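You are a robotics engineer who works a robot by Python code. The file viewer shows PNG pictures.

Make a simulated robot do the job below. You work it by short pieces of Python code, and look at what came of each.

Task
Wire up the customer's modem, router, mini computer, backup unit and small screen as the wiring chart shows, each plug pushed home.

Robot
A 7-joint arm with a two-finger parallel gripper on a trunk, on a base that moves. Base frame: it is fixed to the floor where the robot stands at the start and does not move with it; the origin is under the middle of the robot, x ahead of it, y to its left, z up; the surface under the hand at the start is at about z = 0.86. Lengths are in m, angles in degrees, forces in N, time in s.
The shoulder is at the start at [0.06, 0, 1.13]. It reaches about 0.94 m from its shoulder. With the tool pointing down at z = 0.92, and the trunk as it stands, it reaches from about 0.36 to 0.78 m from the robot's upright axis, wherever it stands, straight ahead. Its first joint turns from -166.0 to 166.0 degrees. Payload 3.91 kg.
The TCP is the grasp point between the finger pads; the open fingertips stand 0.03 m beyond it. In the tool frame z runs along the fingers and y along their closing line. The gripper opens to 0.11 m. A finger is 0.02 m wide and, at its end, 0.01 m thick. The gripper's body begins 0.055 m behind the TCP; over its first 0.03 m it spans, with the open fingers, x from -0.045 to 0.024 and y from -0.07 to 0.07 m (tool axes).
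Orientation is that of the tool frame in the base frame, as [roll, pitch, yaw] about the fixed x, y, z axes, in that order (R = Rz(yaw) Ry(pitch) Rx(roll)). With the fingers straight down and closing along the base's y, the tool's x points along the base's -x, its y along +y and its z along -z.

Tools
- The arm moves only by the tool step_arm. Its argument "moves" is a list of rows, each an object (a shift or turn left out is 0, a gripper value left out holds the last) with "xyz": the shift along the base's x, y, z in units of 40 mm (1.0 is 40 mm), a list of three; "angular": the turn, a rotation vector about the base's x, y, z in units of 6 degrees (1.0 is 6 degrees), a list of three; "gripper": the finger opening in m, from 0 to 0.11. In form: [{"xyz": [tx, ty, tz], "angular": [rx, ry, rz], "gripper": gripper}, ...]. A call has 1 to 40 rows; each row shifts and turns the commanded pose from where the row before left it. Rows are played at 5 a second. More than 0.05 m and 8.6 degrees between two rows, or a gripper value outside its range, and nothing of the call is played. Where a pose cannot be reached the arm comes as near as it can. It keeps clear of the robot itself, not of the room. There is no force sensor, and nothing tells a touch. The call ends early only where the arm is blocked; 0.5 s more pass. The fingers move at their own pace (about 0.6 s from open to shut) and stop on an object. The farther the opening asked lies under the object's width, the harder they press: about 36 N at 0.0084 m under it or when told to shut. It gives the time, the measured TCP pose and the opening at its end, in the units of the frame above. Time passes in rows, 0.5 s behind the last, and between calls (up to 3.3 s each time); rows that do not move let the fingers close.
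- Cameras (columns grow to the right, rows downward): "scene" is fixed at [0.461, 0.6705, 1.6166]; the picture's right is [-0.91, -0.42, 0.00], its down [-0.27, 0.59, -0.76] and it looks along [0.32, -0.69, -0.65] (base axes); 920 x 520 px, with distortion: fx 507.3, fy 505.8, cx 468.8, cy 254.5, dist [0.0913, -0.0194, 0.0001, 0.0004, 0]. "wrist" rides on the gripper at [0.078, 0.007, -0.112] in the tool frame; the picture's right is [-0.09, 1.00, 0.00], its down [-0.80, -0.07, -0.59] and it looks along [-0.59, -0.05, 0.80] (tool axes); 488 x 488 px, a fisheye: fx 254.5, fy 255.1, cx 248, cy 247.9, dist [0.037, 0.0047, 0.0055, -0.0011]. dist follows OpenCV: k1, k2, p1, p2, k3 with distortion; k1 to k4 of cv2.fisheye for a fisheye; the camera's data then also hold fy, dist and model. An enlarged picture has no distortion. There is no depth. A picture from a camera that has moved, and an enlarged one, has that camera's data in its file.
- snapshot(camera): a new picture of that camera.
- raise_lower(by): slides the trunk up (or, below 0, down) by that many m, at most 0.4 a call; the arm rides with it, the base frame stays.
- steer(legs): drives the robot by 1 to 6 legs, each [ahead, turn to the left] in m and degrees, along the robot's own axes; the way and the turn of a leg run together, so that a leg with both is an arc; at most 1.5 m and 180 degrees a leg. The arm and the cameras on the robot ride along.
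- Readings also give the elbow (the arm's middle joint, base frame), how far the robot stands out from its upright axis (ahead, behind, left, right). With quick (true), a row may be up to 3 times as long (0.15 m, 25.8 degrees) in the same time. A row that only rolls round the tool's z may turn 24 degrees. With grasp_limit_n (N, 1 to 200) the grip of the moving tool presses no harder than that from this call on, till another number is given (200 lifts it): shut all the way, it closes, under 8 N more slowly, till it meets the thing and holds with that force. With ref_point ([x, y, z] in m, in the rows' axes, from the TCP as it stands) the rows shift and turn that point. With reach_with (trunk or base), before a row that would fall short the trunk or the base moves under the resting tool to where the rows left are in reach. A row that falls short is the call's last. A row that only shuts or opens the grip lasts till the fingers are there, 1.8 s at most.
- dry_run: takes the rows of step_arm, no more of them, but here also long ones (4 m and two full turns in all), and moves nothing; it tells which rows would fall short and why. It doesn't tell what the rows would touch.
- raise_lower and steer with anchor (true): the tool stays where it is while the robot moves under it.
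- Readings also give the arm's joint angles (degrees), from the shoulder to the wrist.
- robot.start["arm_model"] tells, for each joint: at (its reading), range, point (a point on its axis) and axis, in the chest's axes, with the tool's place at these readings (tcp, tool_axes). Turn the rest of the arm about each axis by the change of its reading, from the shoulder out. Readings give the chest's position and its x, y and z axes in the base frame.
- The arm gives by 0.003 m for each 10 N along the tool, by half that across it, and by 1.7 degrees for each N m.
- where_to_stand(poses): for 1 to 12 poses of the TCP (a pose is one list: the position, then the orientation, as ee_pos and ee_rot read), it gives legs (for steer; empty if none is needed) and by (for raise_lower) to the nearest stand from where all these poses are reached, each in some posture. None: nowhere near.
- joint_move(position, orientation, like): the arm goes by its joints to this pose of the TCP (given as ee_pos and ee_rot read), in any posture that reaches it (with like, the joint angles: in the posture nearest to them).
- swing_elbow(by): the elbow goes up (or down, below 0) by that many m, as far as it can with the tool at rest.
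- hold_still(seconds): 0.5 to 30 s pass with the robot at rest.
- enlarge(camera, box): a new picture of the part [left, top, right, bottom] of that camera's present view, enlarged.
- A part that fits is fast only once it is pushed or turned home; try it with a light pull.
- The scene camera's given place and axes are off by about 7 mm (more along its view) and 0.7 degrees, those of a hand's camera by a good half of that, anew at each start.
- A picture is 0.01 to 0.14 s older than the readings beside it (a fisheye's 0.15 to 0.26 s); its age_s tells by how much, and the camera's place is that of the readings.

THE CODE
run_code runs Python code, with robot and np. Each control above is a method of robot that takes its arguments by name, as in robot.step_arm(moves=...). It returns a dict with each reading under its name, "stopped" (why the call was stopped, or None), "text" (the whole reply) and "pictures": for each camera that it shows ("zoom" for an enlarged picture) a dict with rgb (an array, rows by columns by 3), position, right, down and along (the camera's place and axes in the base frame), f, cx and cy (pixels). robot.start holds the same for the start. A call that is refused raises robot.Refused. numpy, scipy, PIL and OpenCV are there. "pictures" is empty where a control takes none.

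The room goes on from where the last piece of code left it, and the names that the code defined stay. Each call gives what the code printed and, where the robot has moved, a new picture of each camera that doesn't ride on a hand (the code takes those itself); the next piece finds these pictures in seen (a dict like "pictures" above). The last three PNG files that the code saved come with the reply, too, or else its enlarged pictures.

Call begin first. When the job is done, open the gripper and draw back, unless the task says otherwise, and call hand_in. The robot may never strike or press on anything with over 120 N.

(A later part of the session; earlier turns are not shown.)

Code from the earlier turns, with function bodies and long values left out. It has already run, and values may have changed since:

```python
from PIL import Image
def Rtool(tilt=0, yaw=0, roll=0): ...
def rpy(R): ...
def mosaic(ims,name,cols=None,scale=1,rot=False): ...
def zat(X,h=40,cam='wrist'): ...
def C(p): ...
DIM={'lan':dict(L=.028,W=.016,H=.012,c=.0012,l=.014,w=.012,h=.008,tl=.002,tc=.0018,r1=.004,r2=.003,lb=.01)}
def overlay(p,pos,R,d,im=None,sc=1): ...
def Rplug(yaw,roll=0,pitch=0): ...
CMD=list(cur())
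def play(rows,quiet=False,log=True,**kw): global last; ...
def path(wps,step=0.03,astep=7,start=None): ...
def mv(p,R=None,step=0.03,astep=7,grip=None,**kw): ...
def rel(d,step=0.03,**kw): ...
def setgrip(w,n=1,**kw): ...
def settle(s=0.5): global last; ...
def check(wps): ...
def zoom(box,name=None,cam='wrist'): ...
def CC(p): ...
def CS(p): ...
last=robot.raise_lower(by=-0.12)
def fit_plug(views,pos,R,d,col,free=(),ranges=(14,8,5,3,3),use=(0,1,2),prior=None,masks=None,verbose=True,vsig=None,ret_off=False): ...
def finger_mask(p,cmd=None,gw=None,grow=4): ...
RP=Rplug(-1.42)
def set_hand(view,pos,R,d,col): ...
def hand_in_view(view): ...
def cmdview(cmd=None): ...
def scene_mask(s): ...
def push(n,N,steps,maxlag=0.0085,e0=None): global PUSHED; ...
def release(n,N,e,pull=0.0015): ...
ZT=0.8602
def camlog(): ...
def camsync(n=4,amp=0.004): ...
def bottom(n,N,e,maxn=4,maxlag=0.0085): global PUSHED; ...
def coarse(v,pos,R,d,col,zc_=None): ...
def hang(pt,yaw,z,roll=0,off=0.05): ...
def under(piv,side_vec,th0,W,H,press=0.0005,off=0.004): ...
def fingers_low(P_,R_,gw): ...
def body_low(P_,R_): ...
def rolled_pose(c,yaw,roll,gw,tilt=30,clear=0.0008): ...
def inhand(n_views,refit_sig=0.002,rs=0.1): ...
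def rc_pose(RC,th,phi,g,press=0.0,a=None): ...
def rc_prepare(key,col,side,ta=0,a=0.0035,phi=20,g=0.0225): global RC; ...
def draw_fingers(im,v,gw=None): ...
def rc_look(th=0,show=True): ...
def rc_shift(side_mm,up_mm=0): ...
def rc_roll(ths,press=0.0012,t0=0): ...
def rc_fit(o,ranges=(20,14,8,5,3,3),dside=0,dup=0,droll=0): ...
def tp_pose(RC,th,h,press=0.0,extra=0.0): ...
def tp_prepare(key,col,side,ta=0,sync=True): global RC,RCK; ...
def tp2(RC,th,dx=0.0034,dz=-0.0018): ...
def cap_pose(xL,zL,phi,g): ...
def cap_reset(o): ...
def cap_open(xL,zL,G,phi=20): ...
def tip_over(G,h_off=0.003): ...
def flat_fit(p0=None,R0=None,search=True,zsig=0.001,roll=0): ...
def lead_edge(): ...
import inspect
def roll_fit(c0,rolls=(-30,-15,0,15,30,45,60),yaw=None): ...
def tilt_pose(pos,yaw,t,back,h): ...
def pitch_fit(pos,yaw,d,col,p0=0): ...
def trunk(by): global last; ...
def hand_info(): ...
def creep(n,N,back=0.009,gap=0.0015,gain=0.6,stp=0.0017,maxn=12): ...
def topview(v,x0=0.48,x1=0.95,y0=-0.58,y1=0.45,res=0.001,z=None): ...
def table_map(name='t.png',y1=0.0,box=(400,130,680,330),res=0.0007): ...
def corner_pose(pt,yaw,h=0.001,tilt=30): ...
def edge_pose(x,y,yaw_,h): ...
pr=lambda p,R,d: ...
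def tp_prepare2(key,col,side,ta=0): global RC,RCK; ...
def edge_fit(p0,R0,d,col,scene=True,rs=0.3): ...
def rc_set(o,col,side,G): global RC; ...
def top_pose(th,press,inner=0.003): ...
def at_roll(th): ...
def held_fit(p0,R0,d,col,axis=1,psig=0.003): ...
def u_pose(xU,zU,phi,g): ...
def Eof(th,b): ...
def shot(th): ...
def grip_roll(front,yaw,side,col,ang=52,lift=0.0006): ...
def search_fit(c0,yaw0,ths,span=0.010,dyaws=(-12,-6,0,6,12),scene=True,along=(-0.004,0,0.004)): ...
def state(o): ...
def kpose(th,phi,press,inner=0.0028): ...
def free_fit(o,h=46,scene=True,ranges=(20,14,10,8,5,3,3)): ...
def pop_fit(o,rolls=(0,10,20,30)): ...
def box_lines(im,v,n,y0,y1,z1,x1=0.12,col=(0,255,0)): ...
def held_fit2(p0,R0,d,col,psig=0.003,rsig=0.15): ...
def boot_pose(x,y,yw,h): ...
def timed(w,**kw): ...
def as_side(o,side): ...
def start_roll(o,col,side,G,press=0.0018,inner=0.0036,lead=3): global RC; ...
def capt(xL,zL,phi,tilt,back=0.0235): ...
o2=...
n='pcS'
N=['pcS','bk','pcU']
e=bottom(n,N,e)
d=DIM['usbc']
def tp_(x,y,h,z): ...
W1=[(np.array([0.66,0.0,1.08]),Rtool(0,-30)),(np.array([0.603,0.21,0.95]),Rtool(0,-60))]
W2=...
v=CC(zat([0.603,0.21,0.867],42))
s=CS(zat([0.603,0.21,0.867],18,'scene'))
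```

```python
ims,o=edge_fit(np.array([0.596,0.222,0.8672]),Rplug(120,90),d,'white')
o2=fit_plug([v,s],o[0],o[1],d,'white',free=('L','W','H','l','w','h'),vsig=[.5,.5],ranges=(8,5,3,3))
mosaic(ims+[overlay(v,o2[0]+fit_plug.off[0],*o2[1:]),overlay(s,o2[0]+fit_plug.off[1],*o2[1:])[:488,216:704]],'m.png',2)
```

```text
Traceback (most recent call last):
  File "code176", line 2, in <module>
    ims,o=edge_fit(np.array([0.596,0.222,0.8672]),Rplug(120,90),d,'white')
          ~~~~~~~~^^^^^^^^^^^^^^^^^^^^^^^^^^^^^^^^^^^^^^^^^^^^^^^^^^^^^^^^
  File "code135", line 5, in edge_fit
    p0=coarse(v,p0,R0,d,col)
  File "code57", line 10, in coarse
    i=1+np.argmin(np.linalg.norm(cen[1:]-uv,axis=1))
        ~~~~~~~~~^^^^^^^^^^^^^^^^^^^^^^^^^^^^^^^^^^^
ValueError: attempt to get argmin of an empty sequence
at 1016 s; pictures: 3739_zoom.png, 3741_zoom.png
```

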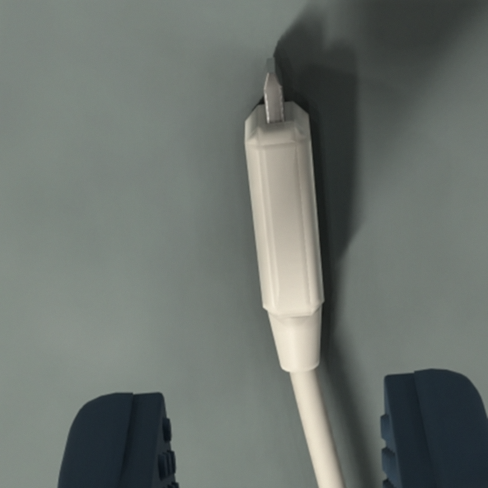

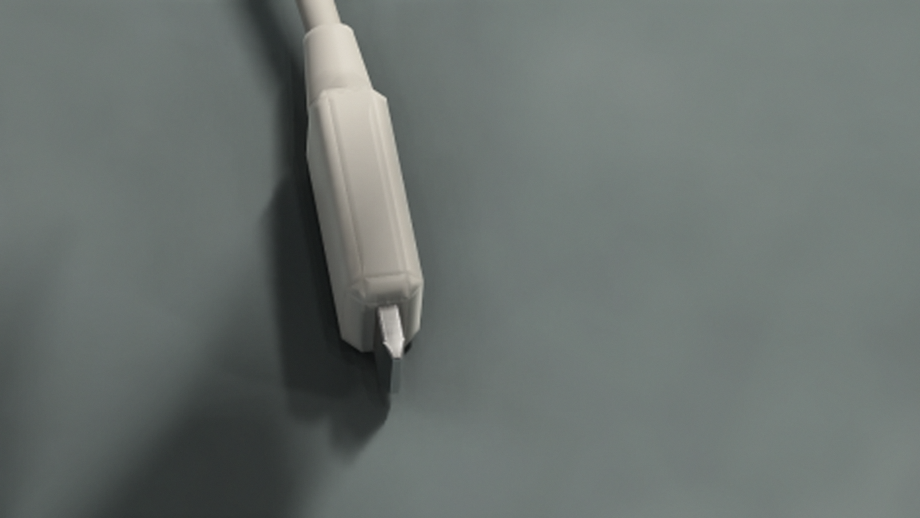

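```python
src=inspect.getsource(coarse).replace("k=int(pxmm*9.0)|1","k=int(pxmm*min(9.0,d['H']*1e3-2.3))|1");exec(src)
ims,o=edge_fit(np.array([0.596,0.222,0.8672]),Rplug(120,90),d,'white')
o2=fit_plug([v,s],o[0],o[1],d,'white',free=('L','W','H','l','w','h'),vsig=[.5,.5],ranges=(8,5,3,3))
mosaic(ims+[overlay(v,o2[0]+fit_plug.off[0],*o2[1:]),overlay(s,o2[0]+fit_plug.off[1],*o2[1:])[:488,216:704]],'m.png',2)
```

```text
n [147, 176] med px [0.2, 0.22] pos [0.594  0.2299 0.8673] rpy [ 89.1   0.3 121.7] {} [[0.0, -0.0, 0.0], [-0.0, 0.2, -0.1]]
n [147, 176] med px [0.19, 0.18] pos [0.594  0.2299 0.8666] rpy [ 89.5   1.2 121.7] {'L': 28.21, 'W': 13.53, 'H': 9.12, 'l': 5.1, 'w': 8.15, 'h': 2.38} [[0.0, -0.1, 0.0], [-0.0, 0.1, -0.0]]
at 1016 s; pictures: m.png
```

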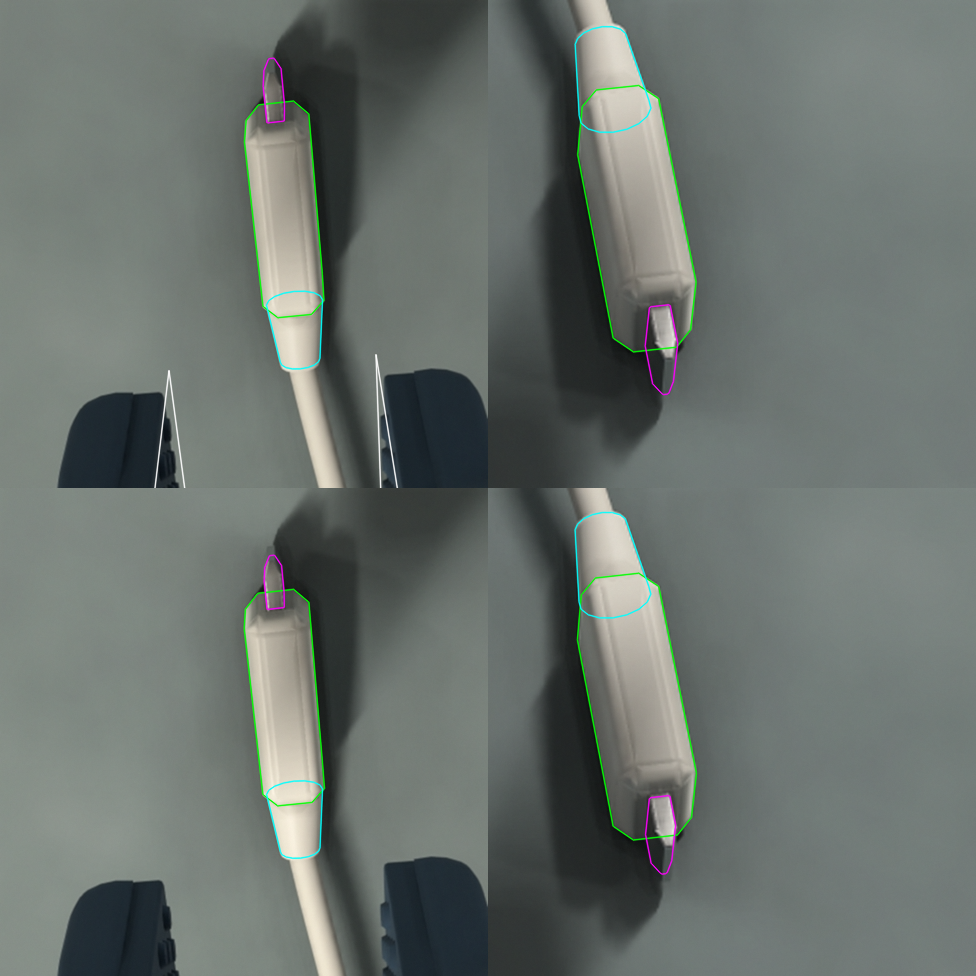

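```python
pos,R,_=o;yaw=rpy(R)[2];ax=Rplug(yaw)[:,0];c=pos-ax*0.014
g=np.array([c[0],c[1],ZT+0.006+0.03]);Rg=Rtool(0,yaw-180)
mv(g+[0,0,0.018],Rg,quiet=True);settle();mv(g,step=0.006);settle()
v=CC(zat(c,42))
setgrip(0,grasp_limit_n=15,log=False);settle()
set_hand(v,pos,Rplug(yaw,90),d,'white')
w=[(g+[0.003,-0.004,0.03],Rtool(0,yaw-177))]+[tp_(*a) for a in((0.605,0.12,155,0.945),(0.60,0.03,190,0.945),(0.605,-0.05,225,0.94))]
play(path(w,0.02,6),log=False);settle()
```

```text
cmd [0.6013 0.218  0.8962] meas-cmd [ 0.6  0.1 -0.2] [ 0.  -0.  -0.6] w 0.0235 q [-75  24 -36 122  22  40  84] el z 1.3472 
cmd [0.6013 0.218  0.8962] meas-cmd [-0.7  0.  -1.5] [-0.  -0.1 -0.1] w 0.0081 q [-76  24 -36 122  22  40  83] el z 1.3472 
cmd [ 0.5884 -0.0666  0.94  ] meas-cmd [ 0.1  1.7 -0.8] [ 0.1  0.1 -0.2] w 0.0081 q [-53  -2 -51 143  -2  39 -41] el z 1.3921
at 1025 s; pictures: scene, 3751_zoom.png
```

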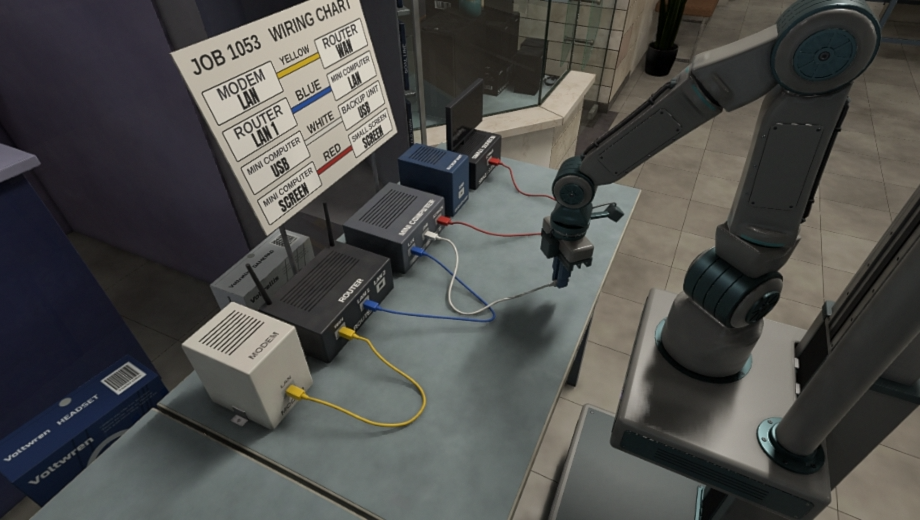

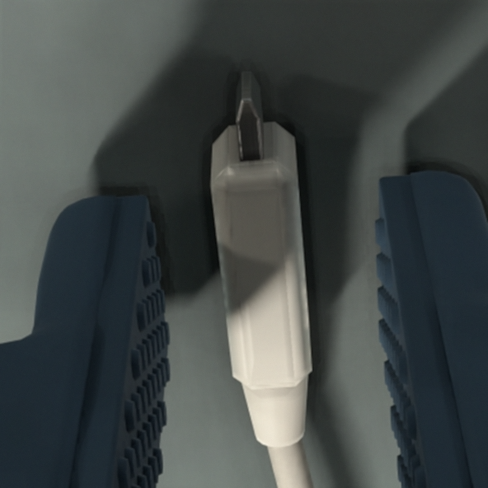

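```python
w=[tp_(*a) for a in((0.605,-0.13,250,0.935),(0.625,-0.20,275,0.93),(0.67,-0.26,298,0.93),(0.72,-0.295,312,0.925),(0.765,-0.305,320,0.915))]
check(w+[tp_(0.765,-0.305,320,0.896)])
play(path(w[:3],0.02,6),log=False);settle()
print(last['joint angles'])
```

```text
every row is in reach
cmd [ 0.681  -0.2807  0.93  ] meas-cmd [ 0.1  0.3 -0.8] [ 0.1  0.2 -0.3] w 0.0081 q [  -5   23  -42  118   21   47 -167] el z 1.3504 
[-5.3, 23.3, -41.6, 117.9, 21.3, 46.5, -166.7]
at 1029 s; pictures: scene
```

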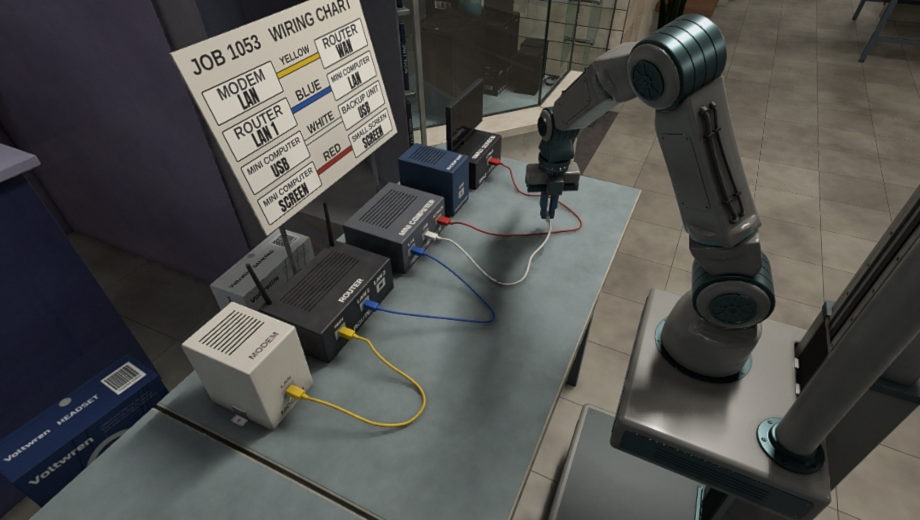

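```python
w=[tp_(*a) for a in((0.71,-0.29,298,0.925),(0.74,-0.30,298,0.915),(0.74,-0.30,298,0.8972))]
check(w);play(path(w,0.01,6),log=False);settle()
setgrip(0,grasp_limit_n=5,log=False,quiet=True);setgrip(0.02,log=False);settle()
a1=zat(hand_in_view(cmdview())[0],42)
rel([0,0,0.04],step=0.01,quiet=True)
c=np.array([0.751,-0.321,0.95])
w=[(c+[0,0,0.02],Rtool(0,y_),0.02) for y_ in(118,60,0,-62)]+[(c,Rtool(0,-62),0.02)]
play(path(w,0.02,8));settle();camsync()
v=CC(zat([0.751,-0.321,0.867],50));s=CS(zat([0.751,-0.321,0.867],22,'scene'))
mosaic([a1['rgb'],v['rgb'],s['rgb'][:488,216:704]],'m.png')
```

```text
every row is in reach
cmd [ 0.751  -0.3207  0.8972] meas-cmd [-0.9 -0.2 -1.2] [ 0.1  0.2 -0.4] w 0.0081 q [  12   33  -23  103   17   48 -161] el z 1.314 
cmd [ 0.751  -0.3207  0.8972] meas-cmd [-0.8  0.  -1.3] [ 0.2  0.1 -0.3] w 0.0199 q [  12   33  -23  103   17   48 -161] el z 1.314 
cmd [ 0.751 -0.321  0.95 ] meas-cmd [-0.1 -0.3 -0.9] [-0.3 -0.1 -0.4] w 0.0199 q [-14  43 -64 101  43  64  -1] el z 1.2818 
camsync mm [0.31 0.66 0.38] sd [0.75 0.27 0.33] deg [-0.27 -0.12 -0.35]
at 1046 s; pictures: scene, m.png
```

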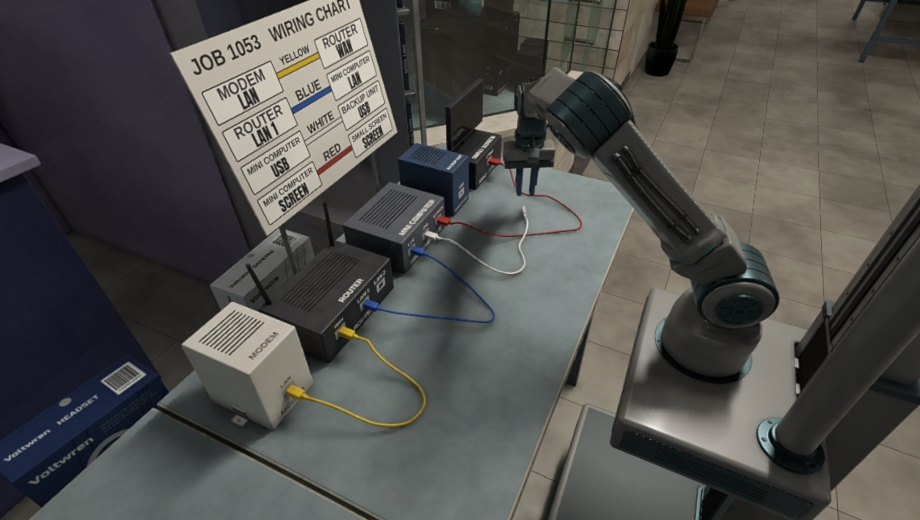

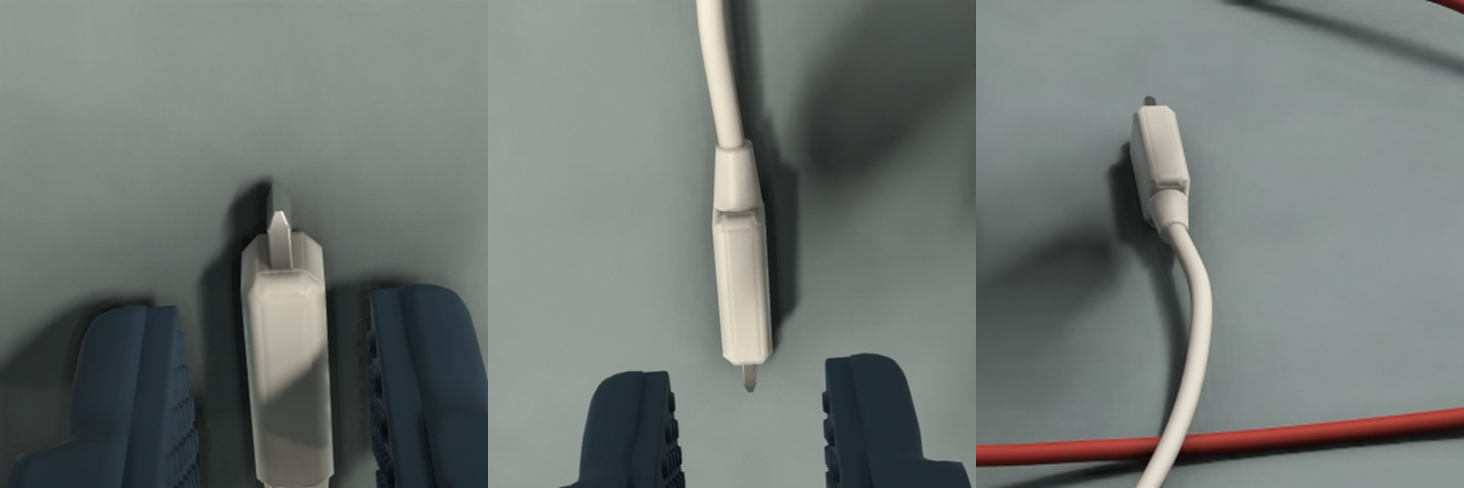

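```python
mv([0.751,-0.321,0.925],Rtool(0,-62),grip=0.03,quiet=True);settle()
RC['col']='white';RC['side']=1
ims,o=edge_fit(np.array([0.757,-0.333,0.8672]),Rplug(-62,90),d,'white')
ims,o,th0=start_roll(o,'white',1,0.0165,press=0.0016,inner=0.0032,lead=5)
play(path([kpose(t,f,0.0019,0.0032) for t,f in((5,10),(10,15),(16,20),(22,23),(28,23)) if t>th0],0.002,3),log=False);settle()
im,o=free_fit(at_roll(28));state(o)
mosaic(ims+im,'m.png',2)
```

```text
n [166, 77] med px [0.19, 0.3] pos [ 0.758  -0.3369  0.8673] rpy [ 91.   -0.2 -62.6] {} [[-0.0, -0.0, 0.0], [0.9, 0.5, -0.2]]
th -1.0 yaw -62.6 K [-9.3 13.8] U [-18.6  34.8  -3.2] L [11.5 34.8 -3.5] dz -2.0
cmd [ 0.7399 -0.3305  0.9111] meas-cmd [-0.6 -0.9  0.1] [ 0.1 -0.   0. ] w 0.0169 q [-13  48 -63 102  42  62  -2] el z 1.2565 
n [80, 49] med px [0.21, 0.32] pos [ 0.7578 -0.3357  0.8672] rpy [ 90.2   0.5 -62.7] {} [[-0.0, -0.0, 0.0], [0.7, 0.3, -0.1]]
th -0.2 yaw -62.7 K [-9. 14.] U [-29.1  21.7   1.2] L [-12.3  20.3   1.2] dz 0.1
cmd [ 0.7396 -0.3293  0.9035] meas-cmd [ 0.1 -0.1  1.3] [-0.  -0.1  0.1] w 0.0168 q [-13  48 -62 102  43  61  -2] el z 1.2537 
cmd [ 0.7552 -0.3212  0.907 ] meas-cmd [-0.2 -0.5  0.6] [ 0.  -0.2  0.1] w 0.0166 q [-17  58 -67  92  32  72  10] el z 1.2027 
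n [64, 25] med px [0.24, 0.44] pos [ 0.7614 -0.333   0.8684] rpy [ 65.1   0.2 -63.2] {} [[0.0, 0.0, -0.0], [-0.3, -0.2, 0.2]]
th 24.9 yaw -63.2 K [-2.3 16.5] U [-20.7  22.4   0.9] L [-5.4 15.9  0.8] dz 0.6
at 1054 s; pictures: scene, m.png
```

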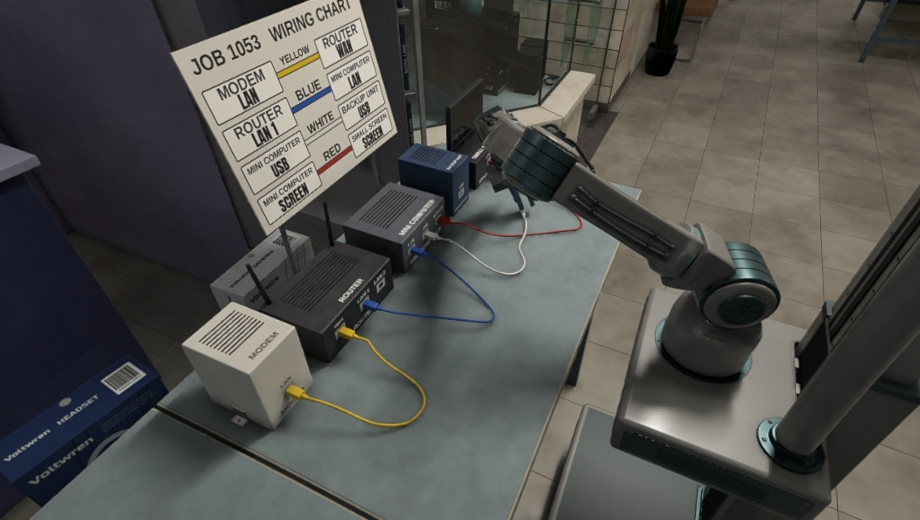

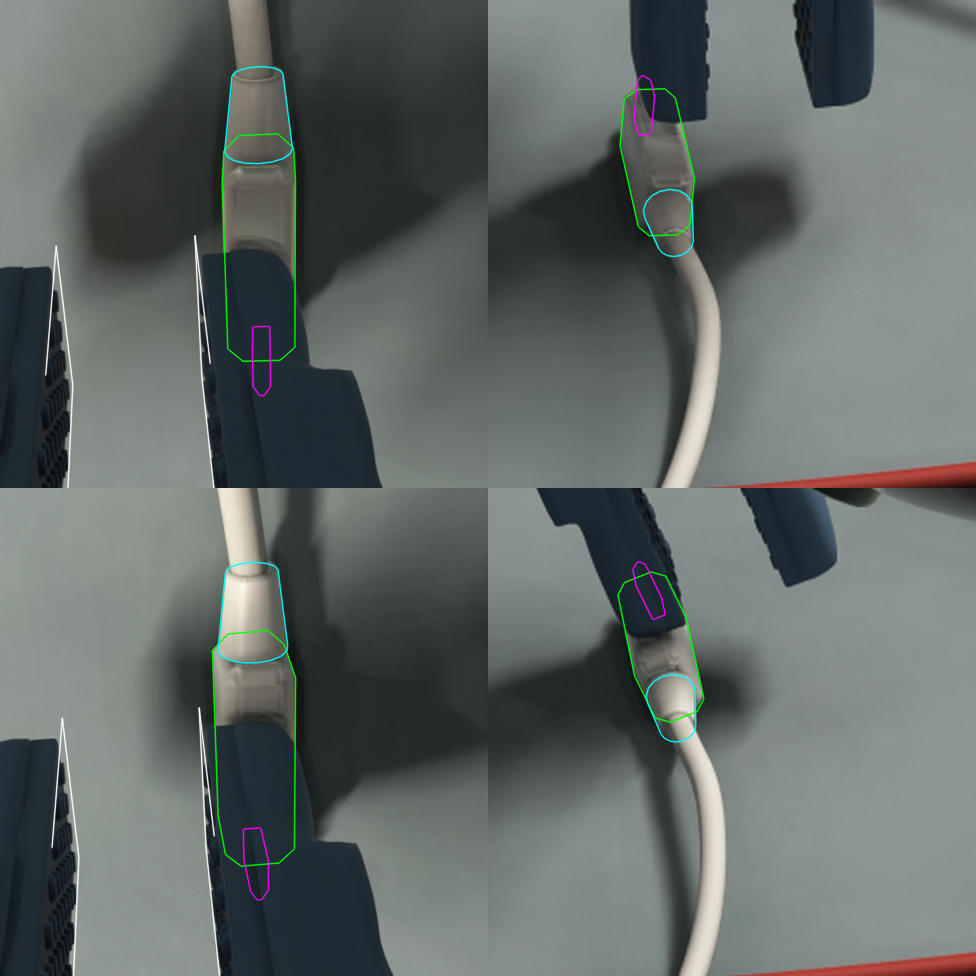

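```python
play(path([kpose(t,f,0.0019,0.0030) for t,f in((30,22),(35,19),(40,15),(46,10),(52,4))],0.002,3),log=False);settle()
ims,o=free_fit(at_roll(52));state(o)
if 42<RC['th']<66 and abs(rpy(o[1])[1])<4:
    play(path([kpose(t,f,pp,inn) for t,f,pp,inn in((58,0,0.0014,0.003),(65,0,0.0011,0.0033),(72,0,0.0008,0.0037),(80,0,0.0004,0.0042),(88,0,0.0,0.0047))],0.002,3),log=False);settle()
    im,o=free_fit(at_roll(88));state(o);ims+=im
mosaic(ims,'m.png',2)
```

```text
cmd [ 0.7528 -0.3216  0.9047] meas-cmd [ 0.5 -0.  -0.7] [-0.  -0.1  0.1] w 0.017 q [-14  49 -62 101  44  62  -1] el z 1.2496 
n [23, 8] med px [0.32, 3.0] pos [ 0.7649 -0.3296  0.8681] rpy [ 35.9  -0.4 -63.8] {} [[-0.0, -0.0, 0.0], [0.1, 0.1, -0.0]]
th 54.1 yaw -63.8 K [ 6.1 15.5] U [-14.9  15.2   1.6] L [ 2.1 14.   1.4] dz 0.5
cmd [ 0.7567 -0.318   0.8997] meas-cmd [-0.9 -0.4 -1.2] [ 0.1 -0.   0.1] w 0.017 q [-12  47 -60 102  48  60  -2] el z 1.2563 
n [32, 26] med px [0.89, 2.25] pos [ 0.7663 -0.3252  0.8684] rpy [-51.8   0.9 -69.6] {} [[-0.0, -0.0, -0.0], [0.7, 0.3, -0.1]]
th 141.8 yaw -69.6 K [15.7 -5.4] U [-7.2  9.5  4.7] L [9.7 9.5 3. ] dz -1.3
at 1059 s; pictures: scene, m.png
```

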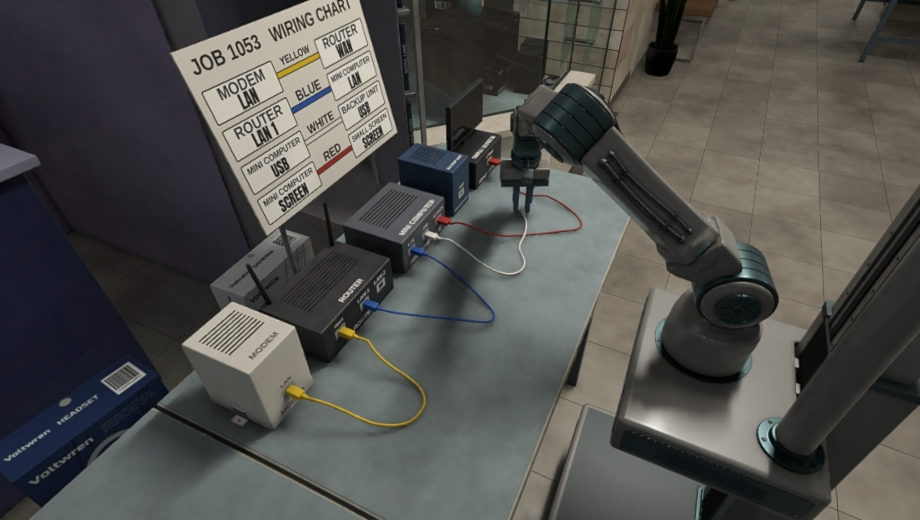

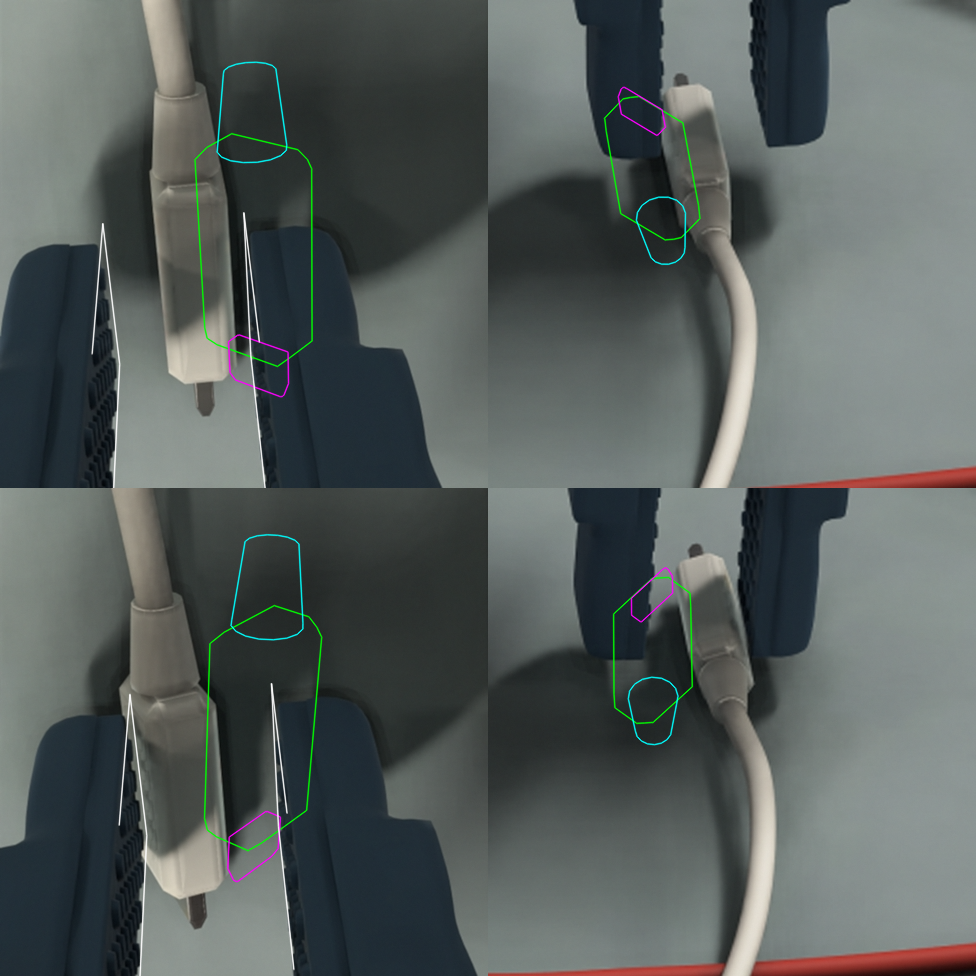

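```python
rel(-Rplug(-63)[:,1]*0.002+[0,0,0.002],step=0.002,quiet=True,log=False);rel([0,0,0.02],step=0.006,quiet=True,log=False)
mv([0.752,-0.323,0.925],Rtool(0,-62),grip=0.03,quiet=True);settle();camsync()
ims,o=edge_fit(np.array([0.759,-0.336,0.8672]),Rplug(-62,88),d,'white')
ims,o,th0=start_roll(o,'white',1,0.0165,press=0.0022,inner=0.0036,lead=3)
play(path([kpose(t,f,0.0029,0.0036) for t,f in((5,8),(10,13),(16,17),(22,19),(28,19),(34,17)) if t>th0],0.002,3),log=False);settle()
im,o=free_fit(at_roll(34));state(o)
mosaic(ims+im,'m.png',2)
```

```text
camsync mm [-0.45  0.73 -0.19] sd [0.56 0.58 0.58] deg [0.13 0.07 0.12]
n [172, 74] med px [0.15, 0.48] pos [ 0.7588 -0.3349  0.8678] rpy [ 82.9   0.2 -63.7] {} [[-0.0, 0.0, 0.0], [0.4, -0.1, 0.3]]
th 7.1 yaw -63.7 K [-7.2 15. ] U [-19.4  34.6  -0.2] L [10.4 34.6 -1.1] dz -0.6
cmd [ 0.7436 -0.3268  0.9128] meas-cmd [ 1.4 -0.2 -1.2] [-0.4 -0.1  0.1] w 0.017 q [-15  51 -65  99  39  64   3] el z 1.2404 
n [72, 43] med px [0.15, 0.79] pos [ 0.758  -0.3347  0.8677] rpy [ 82.4   1.7 -63.8] {} [[-0.0, -0.0, 0.0], [0.8, 0.3, -0.1]]
th 7.6 yaw -63.8 K [-7.1 15.1] U [-26.6  24.6   0.6] L [-9.8 21.6  0.6] dz -1.1
cmd [ 0.7431 -0.3264  0.9047] meas-cmd [ 0.1 -1.1  2.3] [ 0.1 -0.  -0.3] w 0.0168 q [-15  51 -64  99  40  65   3] el z 1.2371 
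cmd [ 0.753  -0.3216  0.9061] meas-cmd [-0.6 -1.6  2.8] [-0.2  0.  -0. ] w 0.0168 q [-16  55 -66  94  35  69   8] el z 1.2189 
n [83, 26] med px [0.2, 0.89] pos [ 0.7614 -0.3316  0.8686] rpy [ 57.9  -0.2 -63.2] {} [[-0.0, 0.0, -0.0], [0.0, -0.0, 0.1]]
th 32.1 yaw -63.2 K [-0.2 16.6] U [-19.9  19.7   1.1] L [-3.8 14.7  1.3] dz 2.8
at 1074 s; pictures: scene, m.png
```

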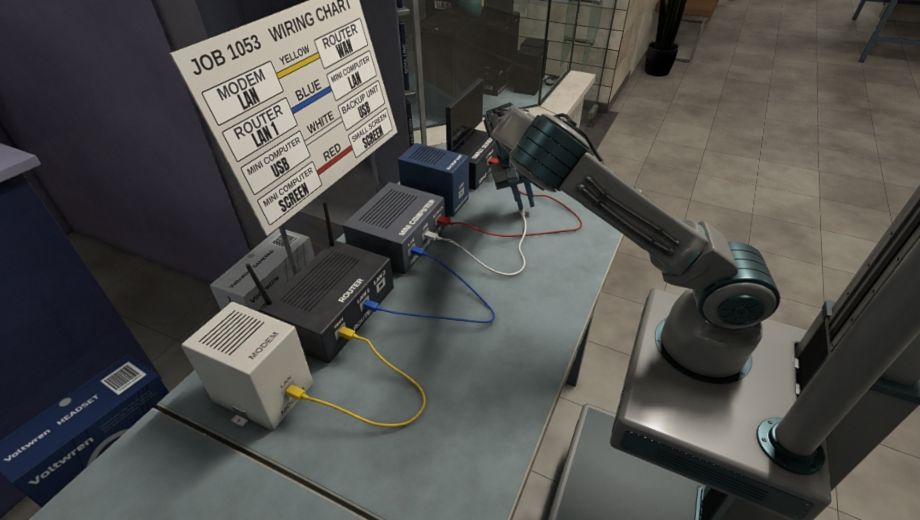

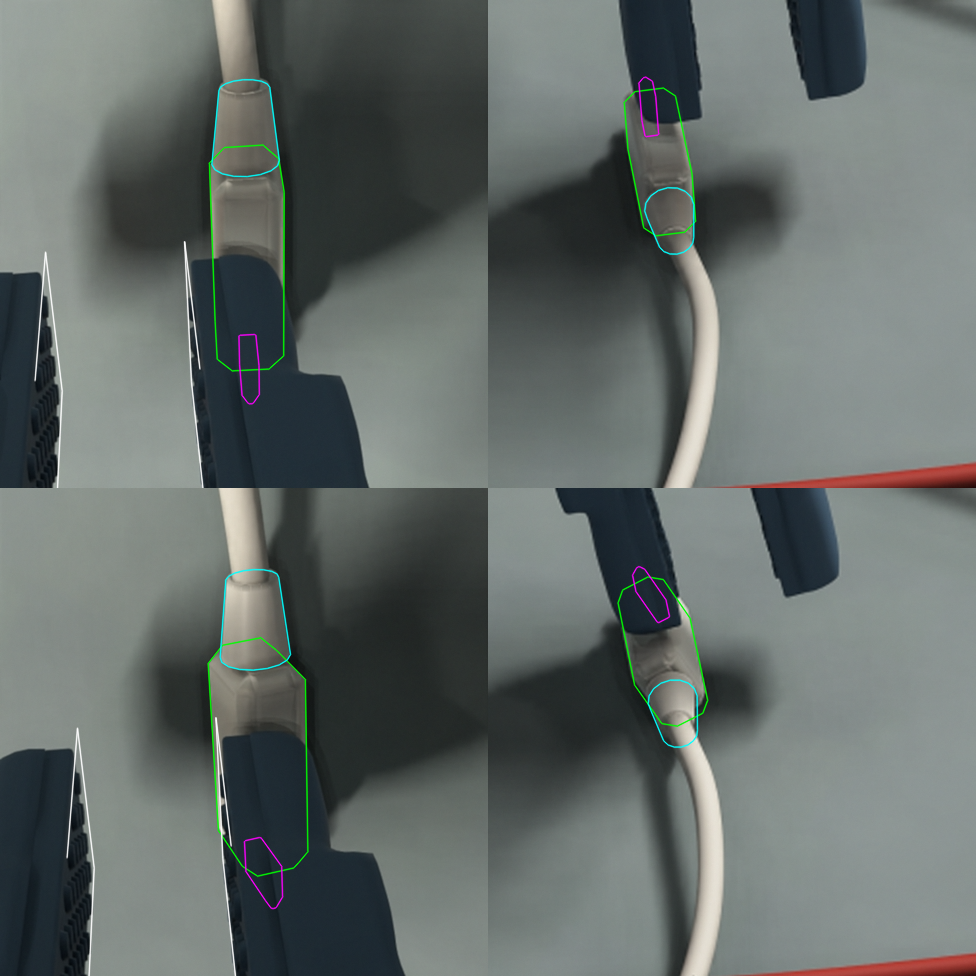

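```python
play(path([kpose(t,f,0.0028,0.0036) for t,f in((38,14),(44,9),(50,4))],0.002,3),log=False);settle()
ims,o=free_fit(at_roll(50));state(o)
mosaic(ims,'m.png',2)
```

```text
cmd [ 0.7509 -0.3212  0.904 ] meas-cmd [ 1.5 -0.2  0.9] [ 0.  -0.3 -0.3] w 0.0173 q [-14  48 -62 101  44  62   0] el z 1.2505 
n [122, 11] med px [0.18, 2.76] pos [ 0.7632 -0.3318  0.8673] rpy [ 27.5   0.1 -62.4] {} [[-0.0, -0.0, -0.0], [0.1, 0.1, -0.1]]
th 62.5 yaw -62.4 K [ 8.3 14.5] U [-12.6  14.5  -1.2] L [ 4.7 13.3 -0.9] dz 0.8
at 1076 s; pictures: scene, m.png
```

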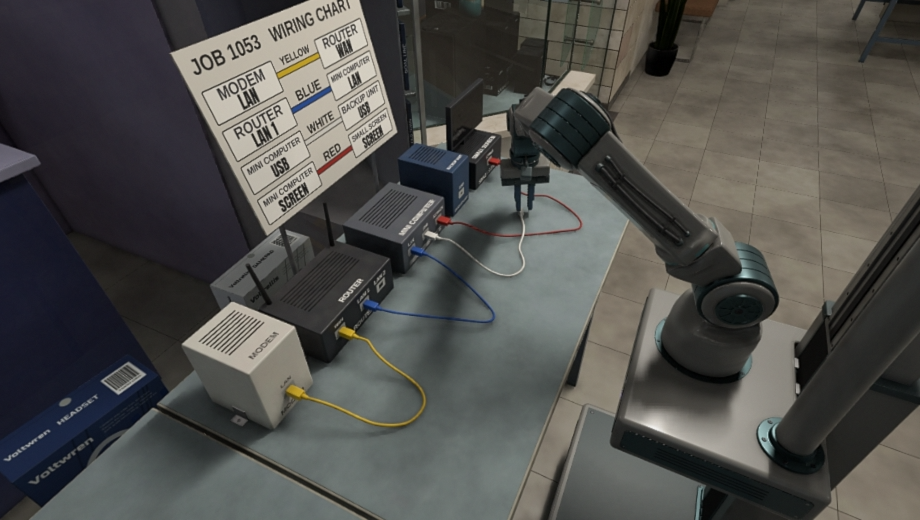

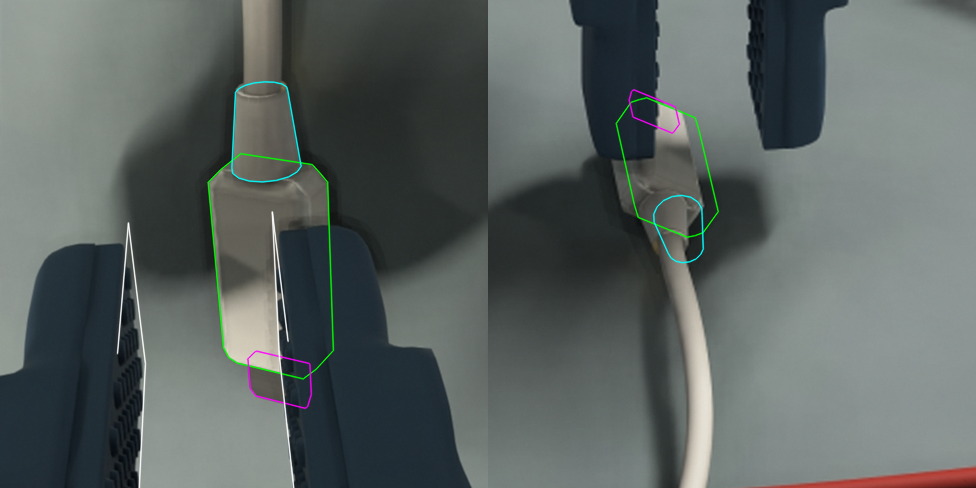

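```python
def free_fit(o,h=46,scene=True,ranges=(20,14,10,8,5,3,3),ssig=1.5):
    pos,R,d=o;c0=pos-R[:,0]*0.014;col=RC['col']
    v=CC(zat(c0,h));V=[v];mk=[finger_mask(v,grow=3)];sg=[.05]
    def pr(p,R_,d):
        low=min((p-R_[:,0]*a)[2] for a in(0,d['L']))-(d['W']*abs(R_[2,1])+d['H']*abs(R_[2,2]))/2-ZT
        return np.array([R_[2,0]/0.05,low/0.0005])
    if scene:
        s=CS(zat(c0,18,'scene'));s['position']=s['position']-(v['position']*0+C(zat(c0,h))['position']-v['position'])*0.7
        V.append(s);mk.append(finger_mask(s,grow=6)|scene_mask(s));sg.append(ssig)
    o=fit_plug(V,pos,R,d,col,masks=mk,vsig=sg,ranges=ranges,prior=pr)
    ims=[draw_fingers(overlay(v,*o),v)]
    if scene: ims.append(overlay(s,o[0]+fit_plug.off[1],*o[1:])[:488,216:704])
    return ims,o
play(path([kpose(t,f,pp,inn) for t,f,pp,inn in((67,0,0.001,0.0037),(74,0,0.0008,0.004),(81,0,0.0004,0.0044),(88,0,0.0,0.005))],0.002,3),log=False);settle()
ims,o=free_fit(at_roll(88));state(o)
if 80<RC['th']<98:
    cap_reset(o)
    mv(*cap_pose(0.0075,0.0105,0,RC['G'])[:2],step=0.002,log=False,quiet=True)
    mv(*cap_pose(0.0075,0.0125,0,RC['G'])[:2],step=0.002,log=False);settle(1.0)
    im,o2=free_fit(o);ims+=im
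mosaic(ims,'m.png',2)
```

```text
cmd [ 0.7534 -0.3211  0.8997] meas-cmd [-0.1 -1.3 -0.4] [-0.  -0.1 -0.1] w 0.0171 q [-12  47 -60 103  47  59  -4] el z 1.2614 
n [126, 52] med px [0.15, 0.24] pos [ 0.7669 -0.3322  0.8655] rpy [ -1.6  -1.  -65.9] {} [[-0.0, 0.0, 0.0], [1.2, -0.1, 0.6]]
th 91.6 yaw -65.9 K [14.2  8.6] U [-9.1  9.5 -1.1] L [ 7.9  9.5 -2.2] dz -0.4
cmd [ 0.754  -0.3227  0.9027] meas-cmd [-0.4 -0.5 -2.4] [ 0.  -0.1 -0.1] w 0.017 q [-12  47 -60 102  47  60  -1] el z 1.2589 
n [128, 58] med px [0.4, 0.88] pos [ 0.7651 -0.3326  0.8669] rpy [-20.8  -0.1 -68.2] {} [[-0.0, -0.0, 0.0], [0.1, 0.7, -0.9]]
at 1080 s; pictures: scene, m.png
```

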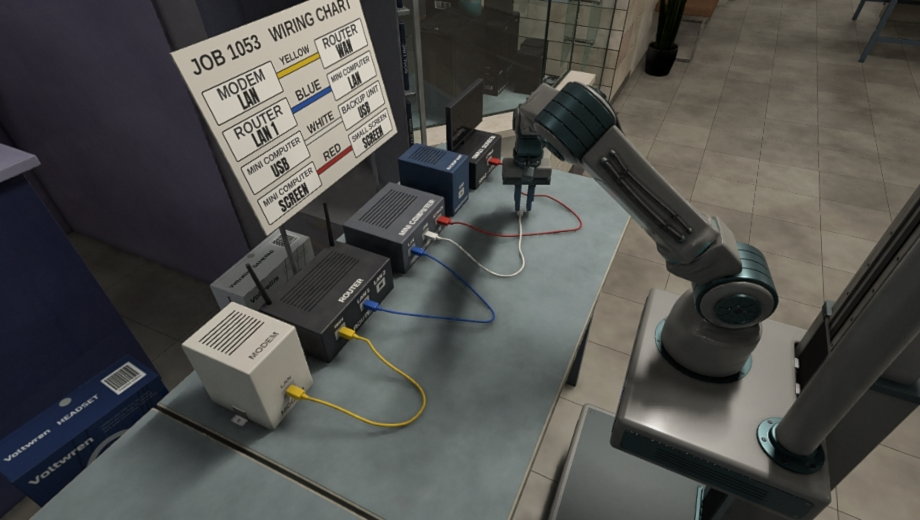

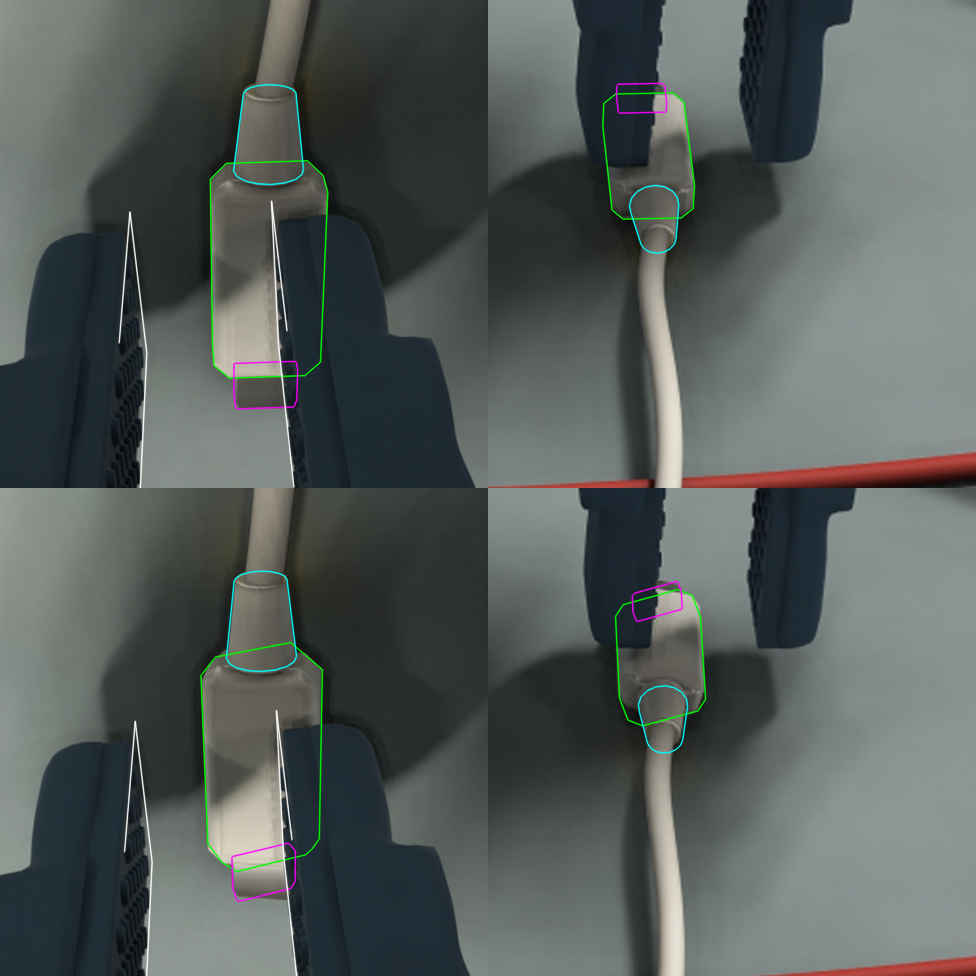

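```python
mv(*cap_pose(0.0075,0.0102,0,RC['G'])[:2],step=0.002,log=False,quiet=True);settle()
setgrip(0.0152,log=False);settle(1.0);RC['G']=last['gripper_width'];print(RC['G'])
ims,o=free_fit(o,ranges=(14,10,8,5,3,3));cap_reset(o);print(lead_edge(),last['ee_pos'][2]-CMD[0][2])
mosaic(ims,'m.png',2)
```

```text
cmd [ 0.754  -0.3227  0.9004] meas-cmd [-1.6 -0.9 -1.4] [ 0.  -0.1 -0.1] w 0.017 q [-12  47 -60 102  48  60  -1] el z 1.2557 
0.0167
n [135, 60] med px [0.19, 0.51] pos [ 0.7655 -0.333   0.8659] rpy [ -1.6  -1.6 -69.6] {} [[-0.0, -0.0, 0.0], [0.4, 0.0, 0.1]]
(np.float64(0.008260352070501603), np.float64(0.010200000000000209)) -0.0013000000000000789
at 1083 s; pictures: scene, m.png
```

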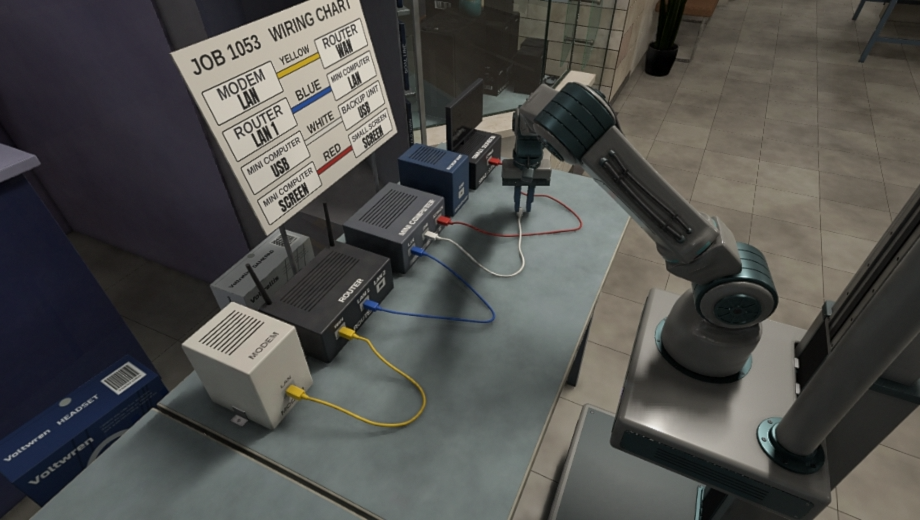

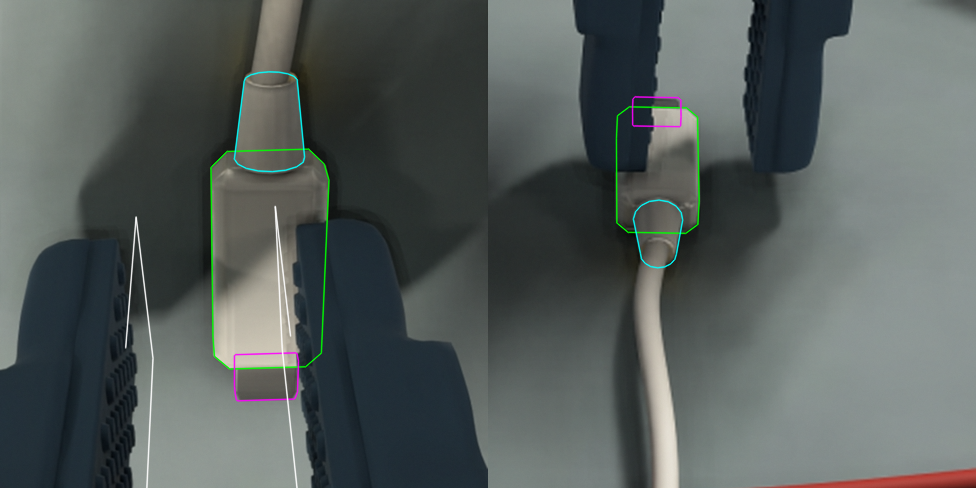

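```python
settle(1.5);RC['G']=last['gripper_width'];print(RC['G'])
ims,o=free_fit(o,ranges=(14,10,8,5,3,3));cap_reset(o);print(lead_edge(),last['ee_pos'][2]-CMD[0][2])
mosaic(ims,'m.png',2)
```

```text
0.0142
n [137, 61] med px [0.19, 0.56] pos [ 0.7639 -0.3337  0.8658] rpy [ -1.7  -1.5 -70.2] {} [[-0.0, -0.0, 0.0], [1.1, 0.3, 0.0]]
(np.float64(0.008662658300199813), np.float64(0.010200000000000209)) -0.0014000000000000679
at 1085 s; pictures: scene, m.png
```

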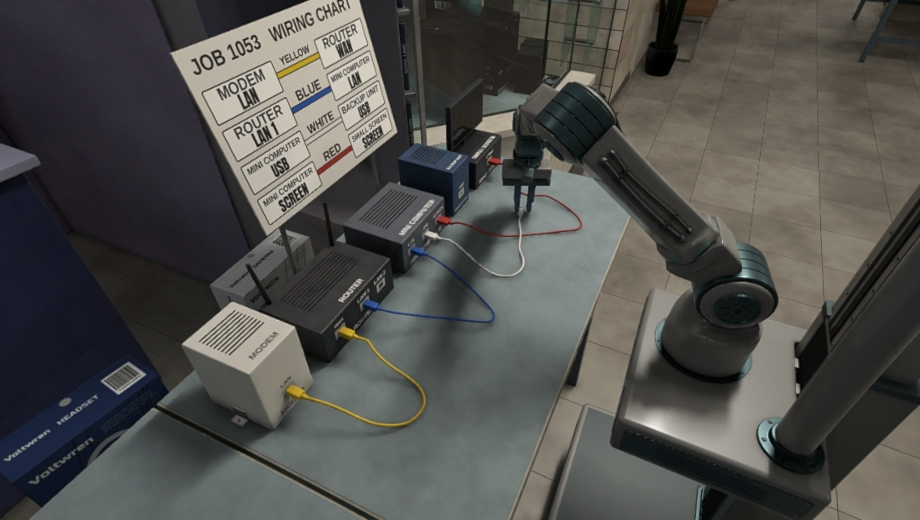

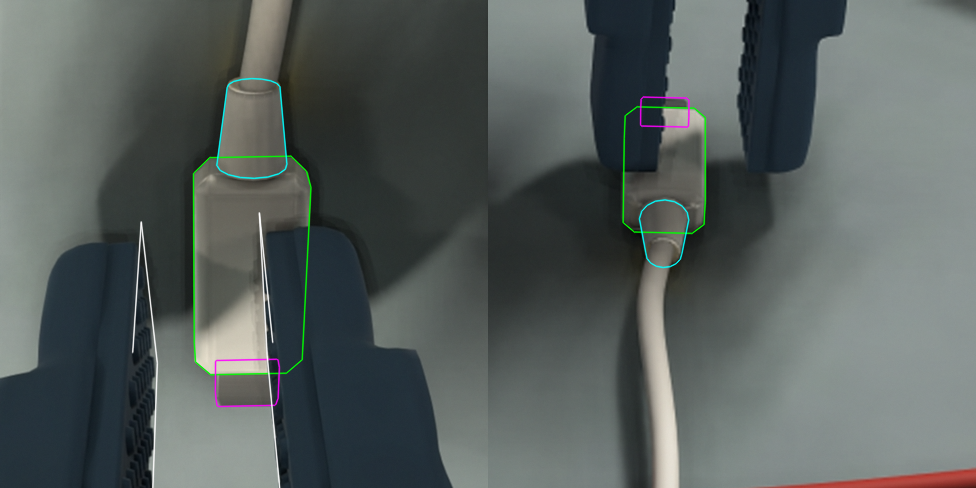

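```python
setgrip(0.0157,grasp_limit_n=12,log=False);settle(1.5);print(last['gripper_width']);settle(1.0);RC['G']=last['gripper_width'];print(RC['G'])
ims,o=free_fit(o,ranges=(14,10,8,5,3,3));cap_reset(o);print(lead_edge(),last['ee_pos'][2]-CMD[0][2])
mosaic(ims,'m.png',2)
```

```text
cmd [ 0.754  -0.3227  0.9004] meas-cmd [-1.9 -0.9 -1.5] [ 0.1 -0.2 -0.1] w 0.015 q [-12  47 -60 102  48  60  -1] el z 1.2579 
0.015
0.015
n [137, 62] med px [0.19, 0.55] pos [ 0.7636 -0.3338  0.8659] rpy [ -1.9  -1.7 -70.9] {} [[-0.0, -0.0, 0.0], [1.0, 0.3, -0.1]]
(np.float64(0.009231501525454414), np.float64(0.010200000000000209)) -0.0014000000000000679
at 1088 s; pictures: scene, m.png
```

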